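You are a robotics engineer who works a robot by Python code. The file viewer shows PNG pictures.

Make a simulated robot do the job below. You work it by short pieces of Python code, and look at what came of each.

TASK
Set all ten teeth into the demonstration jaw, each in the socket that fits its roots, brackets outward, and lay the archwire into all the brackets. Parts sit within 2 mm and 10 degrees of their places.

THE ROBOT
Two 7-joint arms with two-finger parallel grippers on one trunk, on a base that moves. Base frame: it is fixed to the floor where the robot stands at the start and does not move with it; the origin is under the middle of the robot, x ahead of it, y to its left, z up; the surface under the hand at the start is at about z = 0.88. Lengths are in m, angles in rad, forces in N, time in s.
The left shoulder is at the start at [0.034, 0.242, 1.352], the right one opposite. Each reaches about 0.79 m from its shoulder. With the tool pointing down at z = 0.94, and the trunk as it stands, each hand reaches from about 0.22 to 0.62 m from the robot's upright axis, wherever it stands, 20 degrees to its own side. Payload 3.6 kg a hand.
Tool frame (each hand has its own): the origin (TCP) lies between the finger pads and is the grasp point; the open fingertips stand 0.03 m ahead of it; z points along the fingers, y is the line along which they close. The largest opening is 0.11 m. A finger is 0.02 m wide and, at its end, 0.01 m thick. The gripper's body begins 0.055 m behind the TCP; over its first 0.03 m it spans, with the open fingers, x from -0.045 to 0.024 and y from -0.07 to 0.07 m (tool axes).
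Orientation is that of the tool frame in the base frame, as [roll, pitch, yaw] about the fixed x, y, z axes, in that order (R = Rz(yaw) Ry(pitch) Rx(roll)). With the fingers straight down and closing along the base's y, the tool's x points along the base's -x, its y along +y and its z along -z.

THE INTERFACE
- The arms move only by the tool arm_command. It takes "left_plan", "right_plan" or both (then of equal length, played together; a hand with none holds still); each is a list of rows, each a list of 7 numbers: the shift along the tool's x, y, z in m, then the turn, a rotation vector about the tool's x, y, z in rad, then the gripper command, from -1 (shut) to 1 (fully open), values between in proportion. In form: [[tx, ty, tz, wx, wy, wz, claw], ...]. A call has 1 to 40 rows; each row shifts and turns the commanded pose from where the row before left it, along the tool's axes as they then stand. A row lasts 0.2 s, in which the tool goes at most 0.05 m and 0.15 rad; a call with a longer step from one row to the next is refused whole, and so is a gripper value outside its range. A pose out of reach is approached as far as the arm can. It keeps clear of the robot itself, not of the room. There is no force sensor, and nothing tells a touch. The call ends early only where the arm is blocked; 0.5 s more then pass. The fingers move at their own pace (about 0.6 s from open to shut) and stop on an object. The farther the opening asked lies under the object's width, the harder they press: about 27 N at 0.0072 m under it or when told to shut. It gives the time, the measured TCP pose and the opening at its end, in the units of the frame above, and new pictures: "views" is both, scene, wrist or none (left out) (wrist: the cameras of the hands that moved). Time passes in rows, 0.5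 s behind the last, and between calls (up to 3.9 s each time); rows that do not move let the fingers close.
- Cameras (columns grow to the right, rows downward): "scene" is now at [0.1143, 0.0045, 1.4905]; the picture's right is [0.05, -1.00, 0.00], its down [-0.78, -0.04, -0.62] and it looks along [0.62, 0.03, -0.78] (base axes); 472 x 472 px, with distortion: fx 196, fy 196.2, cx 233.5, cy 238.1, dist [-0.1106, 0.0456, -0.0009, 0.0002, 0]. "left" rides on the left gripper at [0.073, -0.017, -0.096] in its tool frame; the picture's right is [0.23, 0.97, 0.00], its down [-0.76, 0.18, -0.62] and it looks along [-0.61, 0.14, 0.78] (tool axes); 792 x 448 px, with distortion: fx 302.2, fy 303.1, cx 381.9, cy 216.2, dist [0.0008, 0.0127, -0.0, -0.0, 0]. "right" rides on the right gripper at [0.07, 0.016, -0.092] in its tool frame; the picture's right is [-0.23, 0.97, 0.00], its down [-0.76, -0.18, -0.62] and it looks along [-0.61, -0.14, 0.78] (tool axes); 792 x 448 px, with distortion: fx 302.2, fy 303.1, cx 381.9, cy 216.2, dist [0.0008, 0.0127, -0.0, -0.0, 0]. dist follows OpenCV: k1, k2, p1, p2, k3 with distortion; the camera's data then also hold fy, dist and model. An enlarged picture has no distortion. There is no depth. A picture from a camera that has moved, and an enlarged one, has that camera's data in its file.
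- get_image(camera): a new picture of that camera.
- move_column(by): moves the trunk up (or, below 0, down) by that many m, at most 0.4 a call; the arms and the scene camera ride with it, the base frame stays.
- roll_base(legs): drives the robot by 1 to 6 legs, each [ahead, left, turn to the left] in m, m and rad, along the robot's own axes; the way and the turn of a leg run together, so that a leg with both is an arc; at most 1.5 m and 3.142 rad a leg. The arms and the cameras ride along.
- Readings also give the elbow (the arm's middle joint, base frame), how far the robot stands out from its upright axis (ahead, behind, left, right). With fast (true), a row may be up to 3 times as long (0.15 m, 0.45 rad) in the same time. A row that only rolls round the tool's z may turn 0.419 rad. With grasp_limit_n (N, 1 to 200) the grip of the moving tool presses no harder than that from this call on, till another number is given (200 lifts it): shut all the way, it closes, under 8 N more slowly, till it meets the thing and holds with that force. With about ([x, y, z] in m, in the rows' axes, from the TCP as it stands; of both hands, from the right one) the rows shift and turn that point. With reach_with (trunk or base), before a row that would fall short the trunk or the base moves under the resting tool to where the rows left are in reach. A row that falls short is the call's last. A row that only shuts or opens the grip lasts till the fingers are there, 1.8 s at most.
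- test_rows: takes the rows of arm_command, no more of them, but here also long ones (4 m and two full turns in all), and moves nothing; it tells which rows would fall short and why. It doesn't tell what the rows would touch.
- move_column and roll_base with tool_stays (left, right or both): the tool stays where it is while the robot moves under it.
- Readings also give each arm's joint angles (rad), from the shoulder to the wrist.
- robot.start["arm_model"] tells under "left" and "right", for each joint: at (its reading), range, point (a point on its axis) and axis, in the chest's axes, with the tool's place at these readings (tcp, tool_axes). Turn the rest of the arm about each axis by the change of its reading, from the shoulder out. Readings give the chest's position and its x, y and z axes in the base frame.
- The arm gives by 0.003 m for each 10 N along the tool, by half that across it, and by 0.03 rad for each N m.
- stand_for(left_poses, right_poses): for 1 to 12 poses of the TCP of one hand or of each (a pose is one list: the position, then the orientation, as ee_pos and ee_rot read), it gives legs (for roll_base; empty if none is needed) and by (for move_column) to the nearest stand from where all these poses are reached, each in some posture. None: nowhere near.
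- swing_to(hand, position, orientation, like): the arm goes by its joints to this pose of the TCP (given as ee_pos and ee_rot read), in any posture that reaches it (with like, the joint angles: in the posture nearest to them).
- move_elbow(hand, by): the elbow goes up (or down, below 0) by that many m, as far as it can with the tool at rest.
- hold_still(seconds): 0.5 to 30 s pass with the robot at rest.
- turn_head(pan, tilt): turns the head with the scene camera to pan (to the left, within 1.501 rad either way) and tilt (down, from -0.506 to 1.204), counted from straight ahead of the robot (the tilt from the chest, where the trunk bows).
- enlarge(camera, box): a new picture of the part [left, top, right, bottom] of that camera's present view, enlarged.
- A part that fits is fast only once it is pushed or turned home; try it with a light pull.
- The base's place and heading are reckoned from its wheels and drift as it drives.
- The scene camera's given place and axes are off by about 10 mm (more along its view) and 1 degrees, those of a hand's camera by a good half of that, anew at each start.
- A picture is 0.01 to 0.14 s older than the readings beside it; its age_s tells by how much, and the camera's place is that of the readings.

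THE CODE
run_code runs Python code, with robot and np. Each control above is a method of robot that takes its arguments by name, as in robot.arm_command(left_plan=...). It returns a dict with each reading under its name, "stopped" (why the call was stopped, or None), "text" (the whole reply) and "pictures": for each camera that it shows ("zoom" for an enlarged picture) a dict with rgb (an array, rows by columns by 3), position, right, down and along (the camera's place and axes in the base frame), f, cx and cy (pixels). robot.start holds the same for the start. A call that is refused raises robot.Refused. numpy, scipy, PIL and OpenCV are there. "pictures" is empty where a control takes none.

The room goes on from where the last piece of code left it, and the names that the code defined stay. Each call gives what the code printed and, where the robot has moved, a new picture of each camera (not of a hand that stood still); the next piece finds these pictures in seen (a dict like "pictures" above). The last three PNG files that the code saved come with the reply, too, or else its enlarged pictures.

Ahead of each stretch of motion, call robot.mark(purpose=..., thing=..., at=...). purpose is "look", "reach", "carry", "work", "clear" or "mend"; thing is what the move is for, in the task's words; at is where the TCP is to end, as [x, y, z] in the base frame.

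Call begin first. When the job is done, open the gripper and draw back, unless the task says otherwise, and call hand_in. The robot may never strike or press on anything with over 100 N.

Request:
begin()

```text
The code runs in /workdir/runs/start0.
time_s: 0.0
left_ee_pos: [0.5116, 0.2355, 1.1478]
left_ee_rot: [-3.141, -0.001, -3.14]
left_width: 0.1098
left_joint angles: [1.29, 0.656, -1.121, 1.51, 2.11, -2.258, 1.581]
left_elbow: [0.2878, 0.4116, 1.2798]
right_ee_pos: [0.4759, -0.1168, 1.2316]
right_ee_rot: [3.141, 0.001, 3.141]
right_width: 0.1103
right_joint angles: [1.944, 0.463, -1.822, 1.585, -1.824, 1.777, -2.623]
right_elbow: [0.3138, -0.3534, 1.4407]
trunk travel left (down, up): [-0.466, 0.297]
robot x, y, heading: [-0.0034, 0.0, -0.001]
stands out: [0.564, 0.271, 0.488, 0.426]
chest position: [0.0146, 0.0, 1.3523]
chest axes: [[0.9992, 0.0, -0.0405], [0.0, 1.0, -0.0001], [0.0405, 0.0001, 0.9992]]
head pan, tilt: [0.052, 0.897]
at 0 s; pictures: scene, right, left
```

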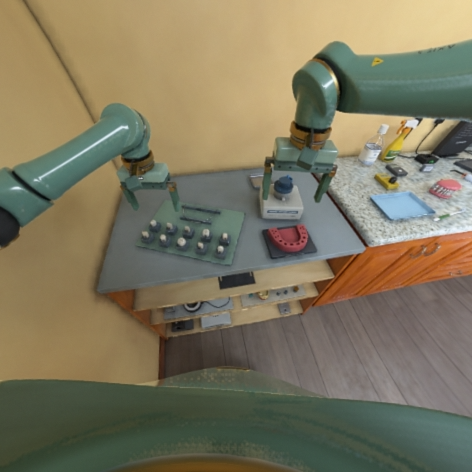

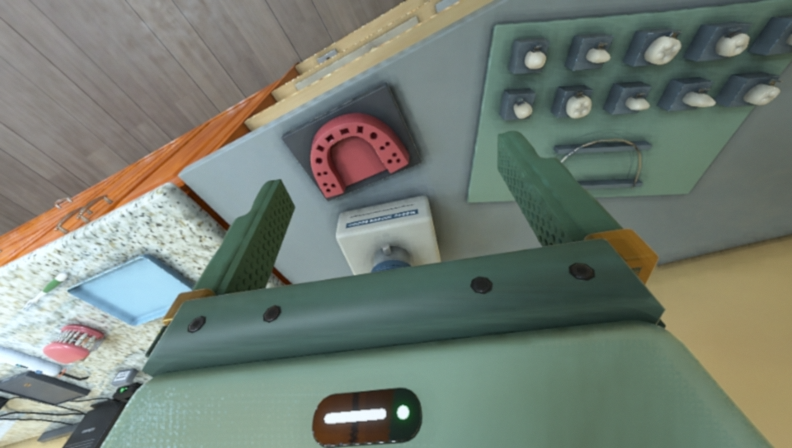

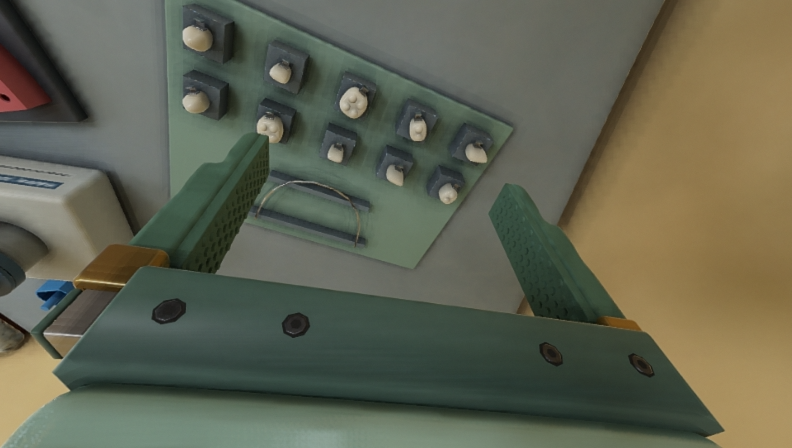

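```python
import json, cv2
from PIL import Image
print(robot.start.keys())
for k,v in robot.start.items():
    if k not in('pictures','text'): print(k, v)
for c,p in robot.start['pictures'].items():
    print(c,{k:v for k,v in p.items() if k!='rgb'})
r=robot.enlarge(camera='right',box=[290,80,430,220]); Image.fromarray(r['pictures']['zoom']['rgb']).save('a.png'); print({k:v for k,v in r['pictures']['zoom'].items() if k!='rgb'}, r['pictures']['zoom']['rgb'].shape)
r=robot.enlarge(camera='left',box=[160,0,520,270]); Image.fromarray(r['pictures']['zoom']['rgb']).save('b.png')
r=robot.enlarge(camera='scene',box=[130,170,330,290]); Image.fromarray(r['pictures']['zoom']['rgb']).save('c.png')
print(r['text'])
```

```text
dict_keys(['stopped', 'text', 'time_s', 'left_ee_pos', 'left_ee_rot', 'left_width', 'left_joint angles', 'left_elbow', 'right_ee_pos', 'right_ee_rot', 'right_width', 'right_joint angles', 'right_elbow', 'trunk travel left (down, up)', 'robot x, y, heading', 'stands out', 'chest position', 'chest axes', 'head pan, tilt', 'pictures', 'arm_model'])
stopped None
time_s 0.0
left_ee_pos [0.5116, 0.2355, 1.1478]
left_ee_rot [-3.141, -0.001, -3.14]
left_width 0.1098
left_joint angles [1.29, 0.656, -1.121, 1.51, 2.11, -2.258, 1.581]
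left_elbow [0.2878, 0.4116, 1.2798]
right_ee_pos [0.4759, -0.1168, 1.2316]
right_ee_rot [3.141, 0.001, 3.141]
right_width 0.1103
right_joint angles [1.944, 0.463, -1.822, 1.585, -1.824, 1.777, -2.623]
right_elbow [0.3138, -0.3534, 1.4407]
trunk travel left (down, up) [-0.466, 0.297]
robot x, y, heading [-0.0034, 0.0, -0.001]
stands out [0.564, 0.271, 0.488, 0.426]
chest position [0.0146, 0.0, 1.3523]
chest axes [[0.9992, 0.0, -0.0405], [0.0, 1.0, -0.0001], [0.0405, 0.0001, 0.9992]]
head pan, tilt [0.052, 0.897]
arm_model {'left': {'at': [1.2905, 0.65555, -1.1198, 1.51058, 2.1108, -2.25863, 1.58074], 'range': [[-1.15192, 2.96706], [-0.40143, 2.56563], [-2.56563, 2.56563], [0.03491, 2.51327], [-2.86234, 2.86234], [-2.86234, 2.86234], [-3.00197, 3.00197]], 'point': [[0.0193, 0.1736, 0.0002], [0.0193, 0.2416, 0.0003], [0.0906, 0.2987, -0.0202], [0.2759, 0.411, -0.0602], [0.3607, 0.3678, -0.0437], [0.4964, 0.2355, 0.006], [0.4986, 0.2355, -0.049]], 'axis': [[0.0, -1.0, -0.0001], [0.2761, 0.0, 0.9611], [-0.7619, -0.6096, 0.2189], [0.0069, -0.3455, -0.9384], [-0.6924, 0.6754, -0.2537], [-0.8853, 0.0077, 0.4651], [-0.0401, -0.0001, 0.9992]], 'slides': [False, False, False, False, False, False, False], 'tcp': [0.504, 0.2355, -0.1838], 'tool_axes': [[-0.9992, -0.0009, -0.0401], [-0.0009, 1.0, 0.0001], [0.0401, 0.0001, -0.9992]]}, 'right': {'at': [1.94465, 0.46199, -1.8216, 1.58458, -1.82439, 1.77657, -2.6234], 'range': [[-1.15192, 2.96706], [-0.40143, 2.56563], [-2.56563, 2.56563], [0.03491, 2.51327], [-2.86234, 2.86234], [-2.86234, 2.86234], [-3.00197, 3.00197]], 'point': [[0.0193, -0.1737, 0.0002], [0.0193, -0.2418, 0.0002], [0.0973, -0.2835, 0.0309], [0.2936, -0.3556, 0.1002], [0.3624, -0.2878, 0.1026], [0.4567, -0.1168, 0.0874], [0.4589, -0.1168, 0.0324]], 'axis': [[0.0, -1.0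, -0.0001], [0.3657, 0.0, -0.9307], [0.8331, -0.4458, 0.3273], [-0.2512, 0.2222, 0.9421], [0.4812, 0.8732, -0.0776], [-0.4087, 0.7521, -0.517], [0.0402, 0.0001, -0.9992]], 'slides': [False, False, False, False, False, False, False], 'tcp': [0.4643, -0.1167, -0.1025], 'tool_axes': [[-0.9992, -0.0004, -0.0402], [-0.0004, 1.0, 0.0001], [0.0402, 0.0001, -0.9992]]}}
scene {'position': array([0.1143, 0.0045, 1.4905]), 'right': array([ 0.0521, -0.9986,  0.    ]), 'down': array([-0.7808, -0.0407, -0.6234]), 'along': array([ 0.6226,  0.0324, -0.7819]), 'f': 196.0, 'cx': 233.5, 'cy': 238.1, 'fy': 196.2, 'dist': array([-0.1106,  0.0456, -0.0009,  0.0002,  0.    ]), 'model': 'radial', 'age_s': 0.107}
right {'position': array([ 0.4036, -0.1009,  1.3233]), 'right': array([2.265e-01, 9.740e-01, 5.000e-04]), 'down': array([ 0.7619, -0.1775,  0.623 ]), 'along': array([ 0.6069, -0.1407, -0.7822]), 'f': 302.2, 'cx': 381.9, 'cy': 216.2, 'fy': 303.1, 'dist': array([ 0.0008,  0.0127, -0.    , -0.    ,  0.    ]), 'model': 'radial', 'age_s': 0.109}
left {'position': array([0.44  , 0.2206, 1.2424]), 'right': array([-2.269e-01,  9.739e-01,  5.000e-04]), 'down': array([0.7617, 0.1772, 0.6232]), 'along': array([ 0.6069,  0.1417, -0.7821]), 'f': 302.2, 'cx': 381.9, 'cy': 216.2, 'fy': 303.1, 'dist': array([ 0.0008,  0.0127, -0.    , -0.    ,  0.    ]), 'model': 'radial', 'age_s': 0.081}
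{'position': array([ 0.4036, -0.1009,  1.3233]), 'right': array([2.265e-01, 9.740e-01, 5.000e-04]), 'down': array([ 0.7619, -0.1775,  0.623 ]), 'along': array([ 0.6069, -0.1407, -0.7822]), 'f': 968.8, 'cx': 466.0, 'cy': 434.9, 'age_s': 0.109} (447, 792, 3)
2.27 times; it has an f, cx and cy of its own
at 0 s; pictures: a.png, b.png, c.png
```

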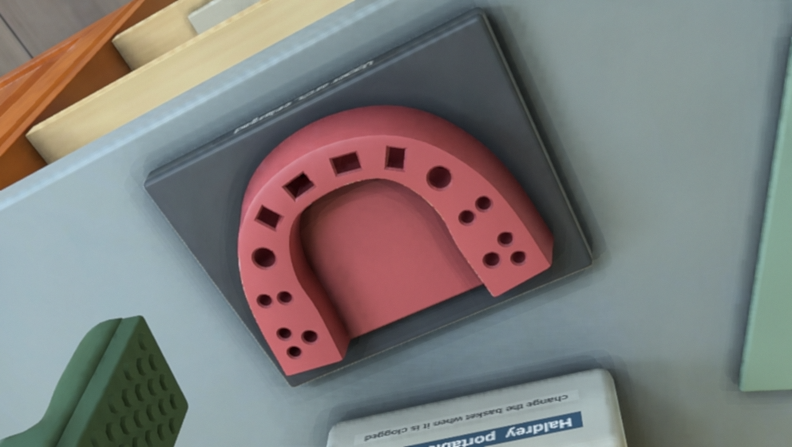

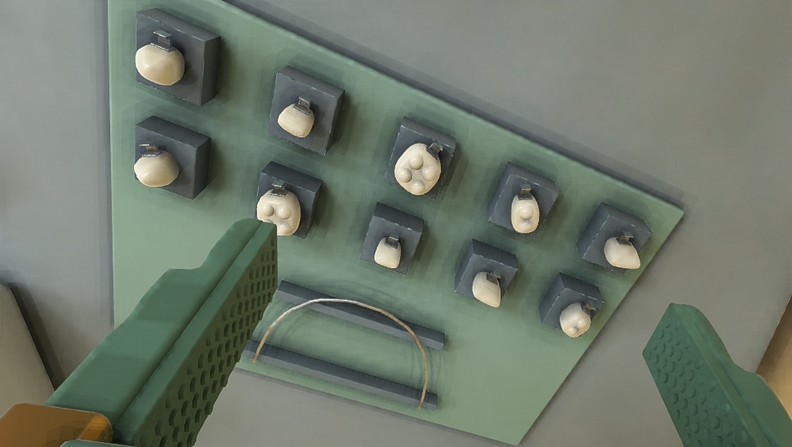

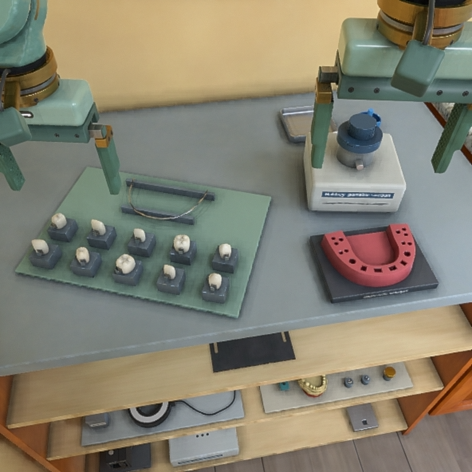

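```python
def zoom(cam, box, name=None):
    r=robot.enlarge(camera=cam,box=[int(b) for b in box]); z=r['pictures']['zoom']
    if name: Image.fromarray(z['rgb']).save(name)
    return z
Z={}
Z['s1']=zoom('scene',[135,205,195,265],'a.png')
Z['s2']=zoom('scene',[180,205,240,265],'b.png')
Z['s3']=zoom('scene',[255,210,320,275],'c.png')
```

```text
at 0 s; pictures: a.png, b.png, c.png
```

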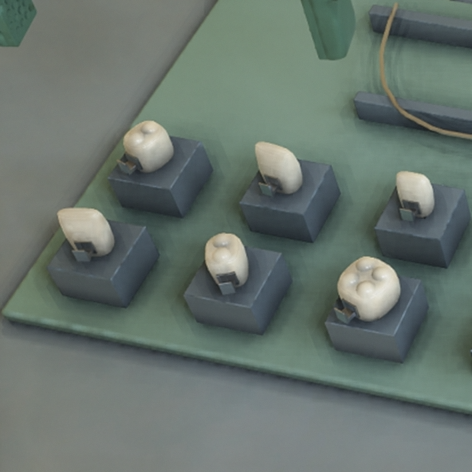

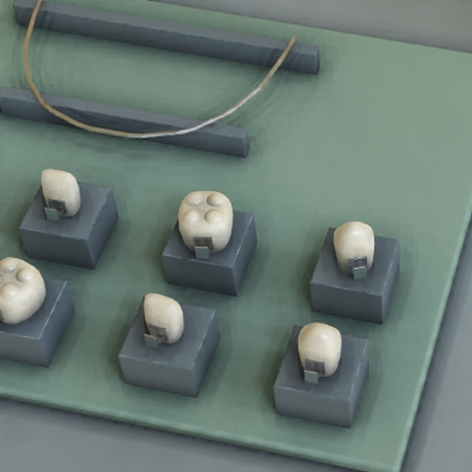

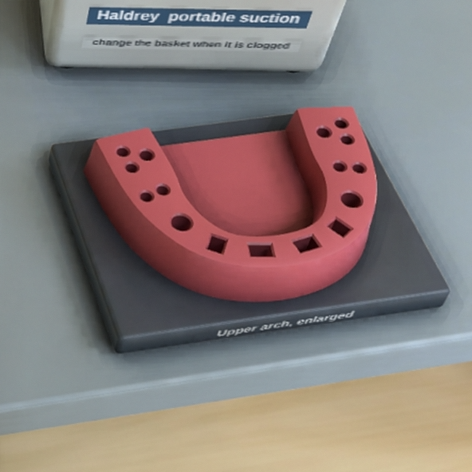

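```python
Z['l1']=zoom('left',[165,5,325,150],'a.png')
Z['l2']=zoom('left',[310,60,500,215],'b.png')
Z['r1']=zoom('right',[490,15,790,135],'c.png')
```

```text
at 0 s; pictures: a.png, b.png, c.png
```

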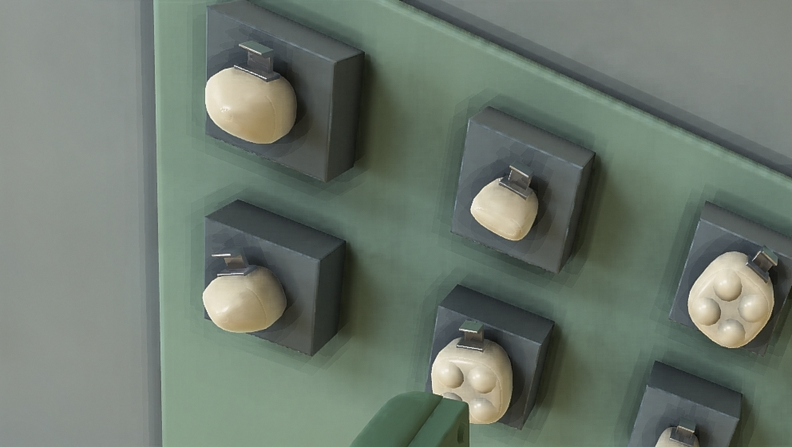

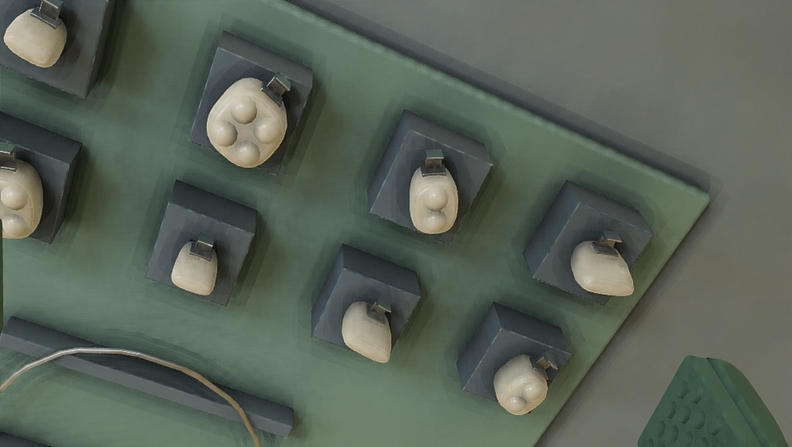

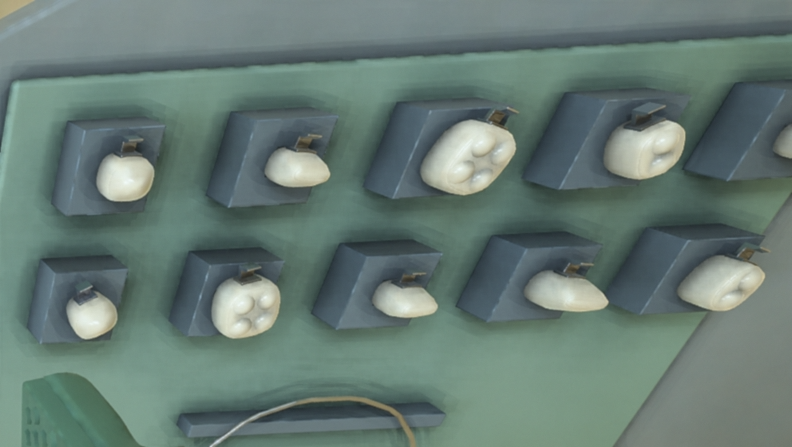

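```python
from scipy.spatial.transform import Rotation as Rot
from scipy.optimize import least_squares
np.set_printoptions(precision=4,suppress=True,linewidth=150)
def Rm(rpy): return Rot.from_euler('xyz',rpy).as_matrix()
def camR(c):
    R=np.array([c['right'],c['down'],c['along']]).T
    u,s,vt=np.linalg.svd(R); return u@vt
def proj(c,P):
    P=np.atleast_2d(P); q=(P-c['position'])@camR(c)
    x=q[:,0]/q[:,2]; y=q[:,1]/q[:,2]
    if 'dist' in c:
        k1,k2,p1,p2,k3=c['dist']; r2=x*x+y*y; d=1+k1*r2+k2*r2**2+k3*r2**3
        x,y=x*d+2*p1*x*y+p2*(r2+2*x*x), y*d+p1*(r2+2*y*y)+2*p2*x*y
    return np.c_[c['f']*x+c['cx'],c.get('fy',c['f'])*y+c['cy']]
def ray(c,uv):
    uv=np.atleast_2d(np.array(uv,float))
    K=np.array([[c['f'],0,c['cx']],[0,c.get('fy',c['f']),c['cy']],[0,0,1.]])
    n=cv2.undistortPoints(uv.reshape(-1,1,2),K,np.array(c.get('dist',np.zeros(5)))).reshape(-1,2)
    d=np.c_[n,np.ones(len(n))]@camR(c).T
    return d/np.linalg.norm(d,axis=1)[:,None]
def onz(c,uv,z):
    d=ray(c,uv); t=(z-c['position'][2])/d[:,2]; return c['position']+d*t[:,None]
def tri(obs):
    A=np.zeros((3,3));b=np.zeros(3)
    for c,uv in obs:
        d=ray(c,uv)[0]; M=np.eye(3)-np.outer(d,d); A+=M;b+=M@c['position']
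    P=np.linalg.solve(A,b)
    return P,[np.linalg.norm(np.cross(P-c['position'],ray(c,uv)[0])) for c,uv in obs]
Z['rj']=zoom('right',[295,112,425,186],'a.png')
print({k:v for k,v in Z['rj'].items() if k!='rgb'})
Z['rj2']=zoom('right',[295,108,425,204],'a.png')
print({k:v for k,v in Z['rj2'].items() if k!='rgb'})
Z['l3']=zoom('left',[170,5,302,79],'b.png')
Z['l4']=zoom('left',[240,160,400,260],'c.png')
for k in ['s1','s2','s3']: print({k:v for k,v in Z[k].items() if k!='rgb'})
```

```text
{'position': array([ 0.4036, -0.1009,  1.3233]), 'right': array([0.2265, 0.974 , 0.0005]), 'down': array([ 0.7619, -0.1775,  0.623 ]), 'along': array([ 0.6069, -0.1407, -0.7822]), 'f': 1830.5, 'cx': 528.7, 'cy': 629.1, 'age_s': 0.109}
{'position': array([ 0.4036, -0.1009,  1.3233]), 'right': array([0.2265, 0.974 , 0.0005]), 'down': array([ 0.7619, -0.1775,  0.623 ]), 'along': array([ 0.6069, -0.1407, -0.7822]), 'f': 1412.7, 'cx': 498.3, 'cy': 504.0, 'age_s': 0.109}
{'position': array([0.1143, 0.0045, 1.4905]), 'right': array([ 0.0521, -0.9986,  0.    ]), 'down': array([-0.7808, -0.0407, -0.6234]), 'along': array([ 0.6226,  0.0324, -0.7819]), 'f': 1475.5, 'cx': 763.3, 'cy': 259.5, 'age_s': 0.107}
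{'position': array([0.1143, 0.0045, 1.4905]), 'right': array([ 0.0521, -0.9986,  0.    ]), 'down': array([-0.7808, -0.0407, -0.6234]), 'along': array([ 0.6226,  0.0324, -0.7819]), 'f': 1526.3, 'cx': 421.0, 'cy': 260.3, 'age_s': 0.107}
{'position': array([0.1143, 0.0045, 1.4905]), 'right': array([ 0.0521, -0.9986,  0.    ]), 'down': array([-0.7808, -0.0407, -0.6234]), 'along': array([ 0.6226,  0.0324, -0.7819]), 'f': 1379.6, 'cx': -151.7, 'cy': 203.6, 'age_s': 0.107}
at 0 s; pictures: a.png, b.png, c.png
```

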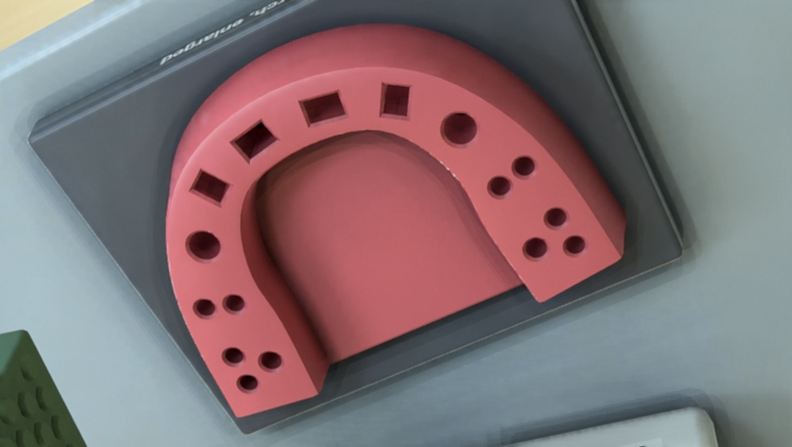

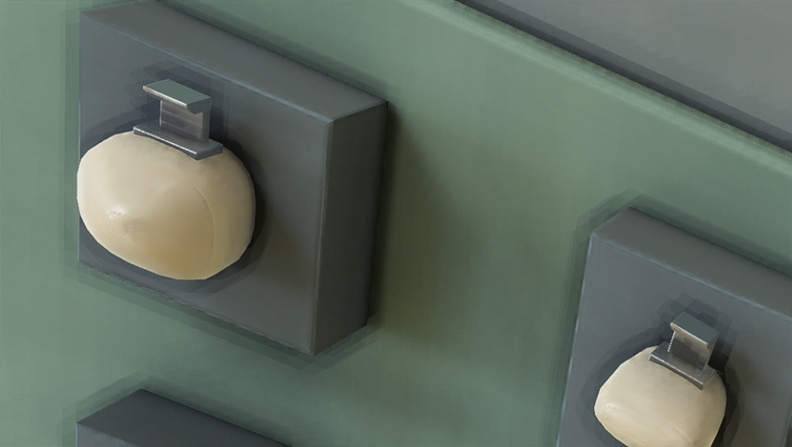

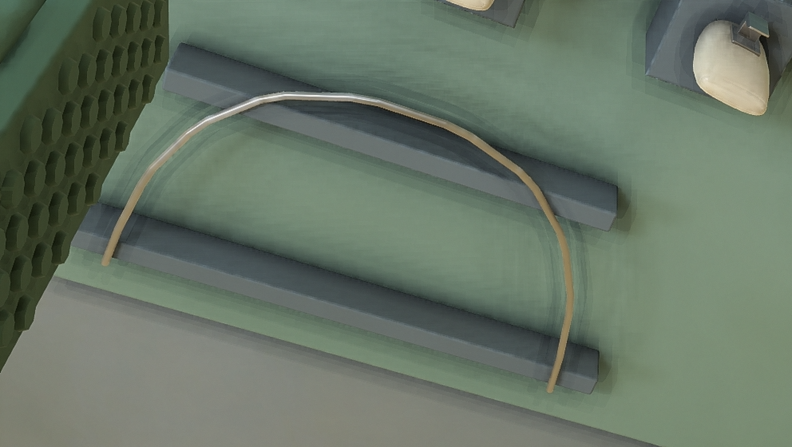

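```python
names=['Lm_a','Lm_b','Lm_p','Lp_b','Lp_p','Lc','L2','L1','R1','R2','Rc','Rp_b','Rp_p','Rm_a','Rm_b','Rm_p']
rj=dict(zip(names,[(555,217),(574,245),(535,248),(523,166),(499,186),(459,128),(395,100),(323,108),(254,141),(210,187),(203,245),(204,308),(233,303),(232,356),(247,383),(270,361)]))
sj=dict(zip(names,[(131,168),(124,151),(146,155),(147,197),(162,190),(181,222),(217,243),(260,250),(306,244),(339,228),(351,200),(359,168),(340,166),(347,140),(341,123),(324,132)]))
for n in names:
    P,e=tri([(Z['rj'],rj[n]),(Z['s3'],sj[n])]); print(n,P,np.array(e))
# block corners
print('N5 corners')
for l,r,s in [((333,121),(164,119),(369,343)),((313,354),(144,209),(283,326))]:
    pass
print(tri([(Z['l3'],(115,213)),(Z['r1'],(131,185)),(Z['s2'],(320,328))]))
print(tri([(Z['l2'],(709,195)),(Z['s1'],(2,314))]))
print(tri([(Z['r1'],(13,81)),(Z['s2'],(398,470))]))
print(tri([(Z['l4'],(105,264)),(Z['s2'],(294,39))]))
```

```text
Lm_a [ 0.5989 -0.1311  0.9188] [0.0084 0.0084]
Lm_b [ 0.6035 -0.1269  0.9269] [0.009 0.009]
Lm_p [ 0.601  -0.1372  0.928 ] [0.0077 0.0077]
Lp_b [ 0.5881 -0.1385  0.9089] [0.0064 0.0064]
Lp_p [ 0.589  -0.1452  0.9146] [0.0058 0.0058]
Lc [ 0.5759 -0.154   0.905 ] [0.0039 0.0039]
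L2 [ 0.566  -0.1701  0.9019] [0.0012 0.0012]
L1 [ 0.5634 -0.1899  0.9017] [0.0014 0.0014]
R1 [ 0.5645 -0.2099  0.9078] [0.0042 0.0042]
R2 [ 0.5692 -0.2234  0.9169] [0.0061 0.0061]
Rc [ 0.5766 -0.2262  0.9315] [0.0066 0.0066]
Rp_b [ 0.584  -0.2264  0.9485] [0.0069 0.0069]
Rp_p [ 0.5843 -0.2181  0.949 ] [0.0056 0.0056]
Rm_a [ 0.5906 -0.2189  0.9622] [0.0058 0.0058]
Rm_b [ 0.5926 -0.214   0.9724] [0.0052 0.0052]
Rm_p [ 0.5924 -0.2084  0.9653] [0.0042 0.0042]
N5 corners
(array([0.5247, 0.0651, 0.9264]), [np.float64(0.0038924048573839836), np.float64(0.0040731232174151385), np.float64(0.0073840728936674874)])
(array([0.5489, 0.4198, 0.8737]), [np.float64(0.002900926517182874), np.float64(0.002900926517182891)])
(array([0.4891, 0.0334, 0.8563]), [np.float64(0.0020467308539258507), np.float64(0.0020467308539258654)])
(array([0.7427, 0.1072, 0.9035]), [np.float64(0.005204980361540374), np.float64(0.005204980361540402)])
at 0 s; pictures: none, as the robot has not moved
```

```python
for n in names:
    P,e=tri([(Z['rj2'],rj[n]),(Z['s3'],sj[n])]); print(n,P,np.array(e))
```

```text
Lm_a [ 0.6222 -0.1303  0.8942] [0.0017 0.0017]
Lm_b [ 0.6321 -0.1263  0.8973] [0.0014 0.0014]
Lm_p [ 0.6312 -0.1392  0.8956] [0.0017 0.0017]
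Lp_b [ 0.6014 -0.1371  0.8947] [0.0013 0.0013]
Lp_p [ 0.6063 -0.146   0.8953] [0.0016 0.0016]
Lc [ 0.583  -0.1538  0.897 ] [0.0014 0.0014]
L2 [ 0.5687 -0.1711  0.8984] [0.0012 0.0012]
L1 [ 0.5668 -0.1942  0.8964] [0.0012 0.0012]
R1 [ 0.5722 -0.2193  0.8965] [0.001 0.001]
R2 [ 0.5839 -0.2386  0.8968] [0.0009 0.0009]
Rc [ 0.6026 -0.2478  0.8985] [0.0008 0.0008]
Rp_b [ 0.625  -0.2556  0.8998] [0.0008 0.0008]
Rp_p [ 0.6247 -0.2447  0.9011] [0.0008 0.0008]
Rm_a [ 0.6459 -0.2528  0.8995] [0.0009 0.0009]
Rm_b [ 0.6564 -0.2505  0.9021] [0.0009 0.0009]
Rm_p [ 0.6504 -0.2402  0.9004] [0.0008 0.0008]
at 0 s; pictures: none, as the robot has not moved
```

```python
Z['lf1']=zoom('left',[170,120,330,210],'a.png')
Z['lf2']=zoom('left',[450,170,610,260],'b.png')
Z['r2']=zoom('right',[660,15,792,115],'c.png')
pts=[(0.55,0.37,0.95),(0.62,0.35,0.95),(0.52,0.06,0.95),(0.69,0.2,0.93),(0.656,-0.25,0.95),(0.57,-0.2,0.95),(0.63,-0.13,0.95)]
for h in ['left','right']:
  for yaw in [np.pi/2,-np.pi/2]:
    r=robot.stand_for(**{h+'_poses':[list(p)+[np.pi,0,yaw] for p in pts]})
    print(h,yaw,r['text'] if r else r)
c=robot.start['pictures']['scene']
print(onz(c,[(97,292),(366,250),(123,190),(335,167),(165,340),(305,312),(160,378)],0.865))
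print(onz(c,[(165,340),(305,312),(160,378)],0.0))
```

```text
left 1.5707963267948966 legs: [[0.225, -0.225, 0.0]]
by: -0.1
left -1.5707963267948966 legs: [[0.225, -0.225, 0.0]]
by: -0.1
right 1.5707963267948966 legs: [[0.15, 0.15, 0.0], [0.0, 0.0, 0.524]]
by: -0.1
right -1.5707963267948966 legs: [[0.15, 0.15, 0.0], [0.0, 0.0, 0.524]]
by: -0.1
[[ 0.3466  0.4946  0.865 ]
 [ 0.5782 -0.5102  0.865 ]
 [ 0.9076  0.6343  0.865 ]
 [ 1.194  -0.5555  0.865 ]
 [ 0.2154  0.2135  0.865 ]
 [ 0.3214 -0.2145  0.865 ]
 [ 0.1194  0.2036  0.865 ]]
[[ 0.3552  0.5025  0.    ]
 [ 0.6079 -0.5173  0.    ]
 [ 0.1264  0.479   0.    ]]
at 0 s; pictures: scene, a.png, b.png, c.png
```

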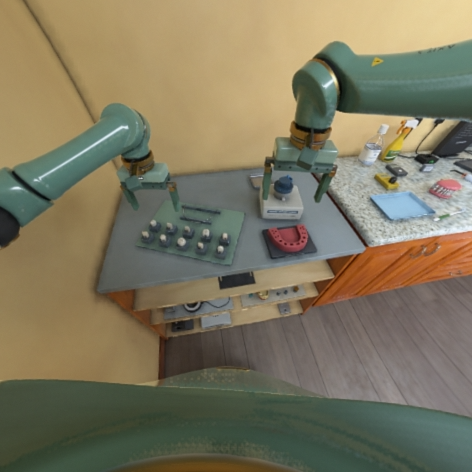

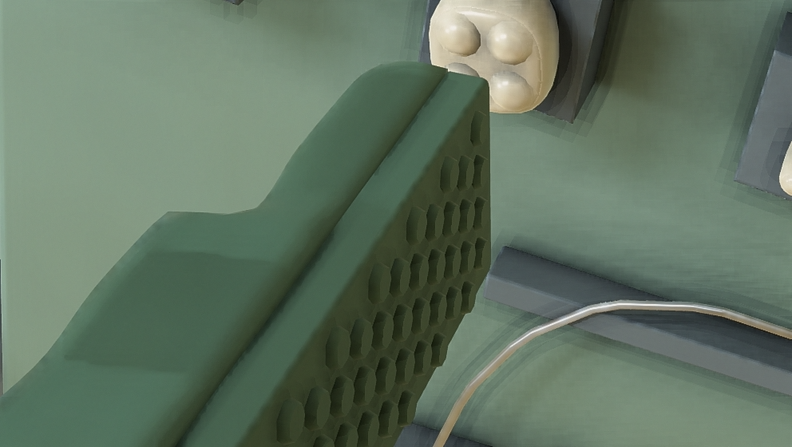

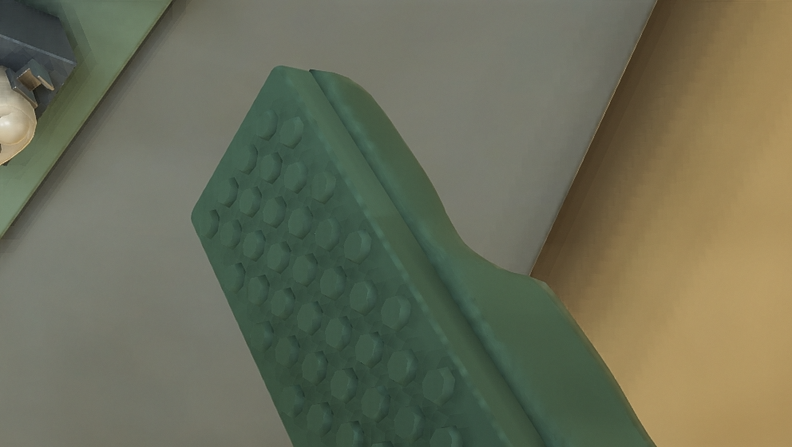

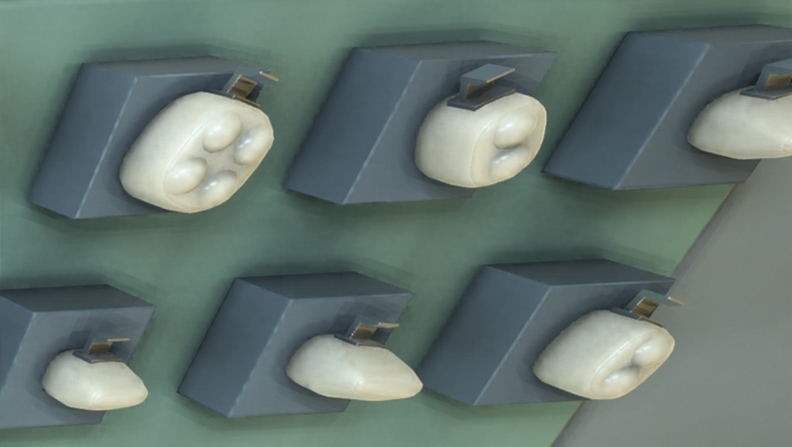

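```python
import time
def mosaic(cam, box, s=6.0):
    W,H=(472,472) if cam=='scene' else (792,448)
    tw,th=int(W/s),int(H/s)
    l,t,r,b=box; l=max(0,l);t=max(0,t);r=min(W,r);b=min(H,b)
    mar=6 if cam!='scene' else 14
    nx=max(1,int(np.ceil((r-l-mar)/(tw-mar)))); ny=max(1,int(np.ceil((b-t-mar)/(th-mar))))
    xs=np.linspace(l,r-tw,nx) if nx>1 else [np.clip((l+r-tw)/2,0,W-tw)]
    ys=np.linspace(t,b-th,ny) if ny>1 else [np.clip((t+b-th)/2,0,H-th)]
    tiles=[zoom(cam,[int(x),int(y),int(x)+tw,int(y)+th]) for y in ys for x in xs]
    if len(tiles)==1: return tiles[0]
    F=float(np.median([z['f'] for z in tiles]))
    ex=np.array([[(-z['cx'])/z['f'],(-z['cy'])/z['f'],(z['rgb'].shape[1]-1-z['cx'])/z['f'],(z['rgb'].shape[0]-1-z['cy'])/z['f']] for z in tiles])
    cx=-ex[:,0].min()*F; cy=-ex[:,1].min()*F
    w=int(ex[:,2].max()*F+cx)+1; h=int(ex[:,3].max()*F+cy)+1
    acc=np.zeros((h,w,3),np.float32); ws=np.zeros((h,w),np.float32)
    for z in tiles:
        k=F/z['f']; M=np.array([[k,0,cx-k*z['cx']],[0,k,cy-k*z['cy']]])
        hh,ww=z['rgb'].shape[:2]
        wt=np.minimum.outer(np.minimum(np.arange(hh),np.arange(hh)[::-1]),np.minimum(np.arange(ww),np.arange(ww)[::-1])).astype(np.float32)+0.01
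        wt=np.minimum(wt,20)**2
        wi=cv2.warpAffine(wt,M,(w,h)); acc+=cv2.warpAffine(z['rgb'].astype(np.float32),M,(w,h),flags=cv2.INTER_CUBIC,borderMode=cv2.BORDER_REPLICATE)*wi[...,None]; ws+=wi
    out={k:v for k,v in tiles[0].items() if k!='rgb'}
    out.update(rgb=np.clip(acc/np.maximum(ws,1e-9)[...,None],0,255).astype(np.uint8),f=F,cx=cx,cy=cy)
    return out
def save(im,name): Image.fromarray(im['rgb'] if isinstance(im,dict) else im).save(name)
t0=time.time()
V={}
V['L0']=mosaic('left',[160,0,560,280])
V['R0']=mosaic('right',[275,0,792,225])
V['S0']=mosaic('scene',[130,165,325,275])
print(time.time()-t0,[V[k]['rgb'].shape for k in V])
save(V['L0'],'a.png');save(V['R0'],'b.png');save(V['S0'],'c.png')
```

```text
59.97419285774231 [(1679, 2397, 3), (1349, 3048, 3), (673, 1183, 3)]
at 0 s; pictures: c.png
```

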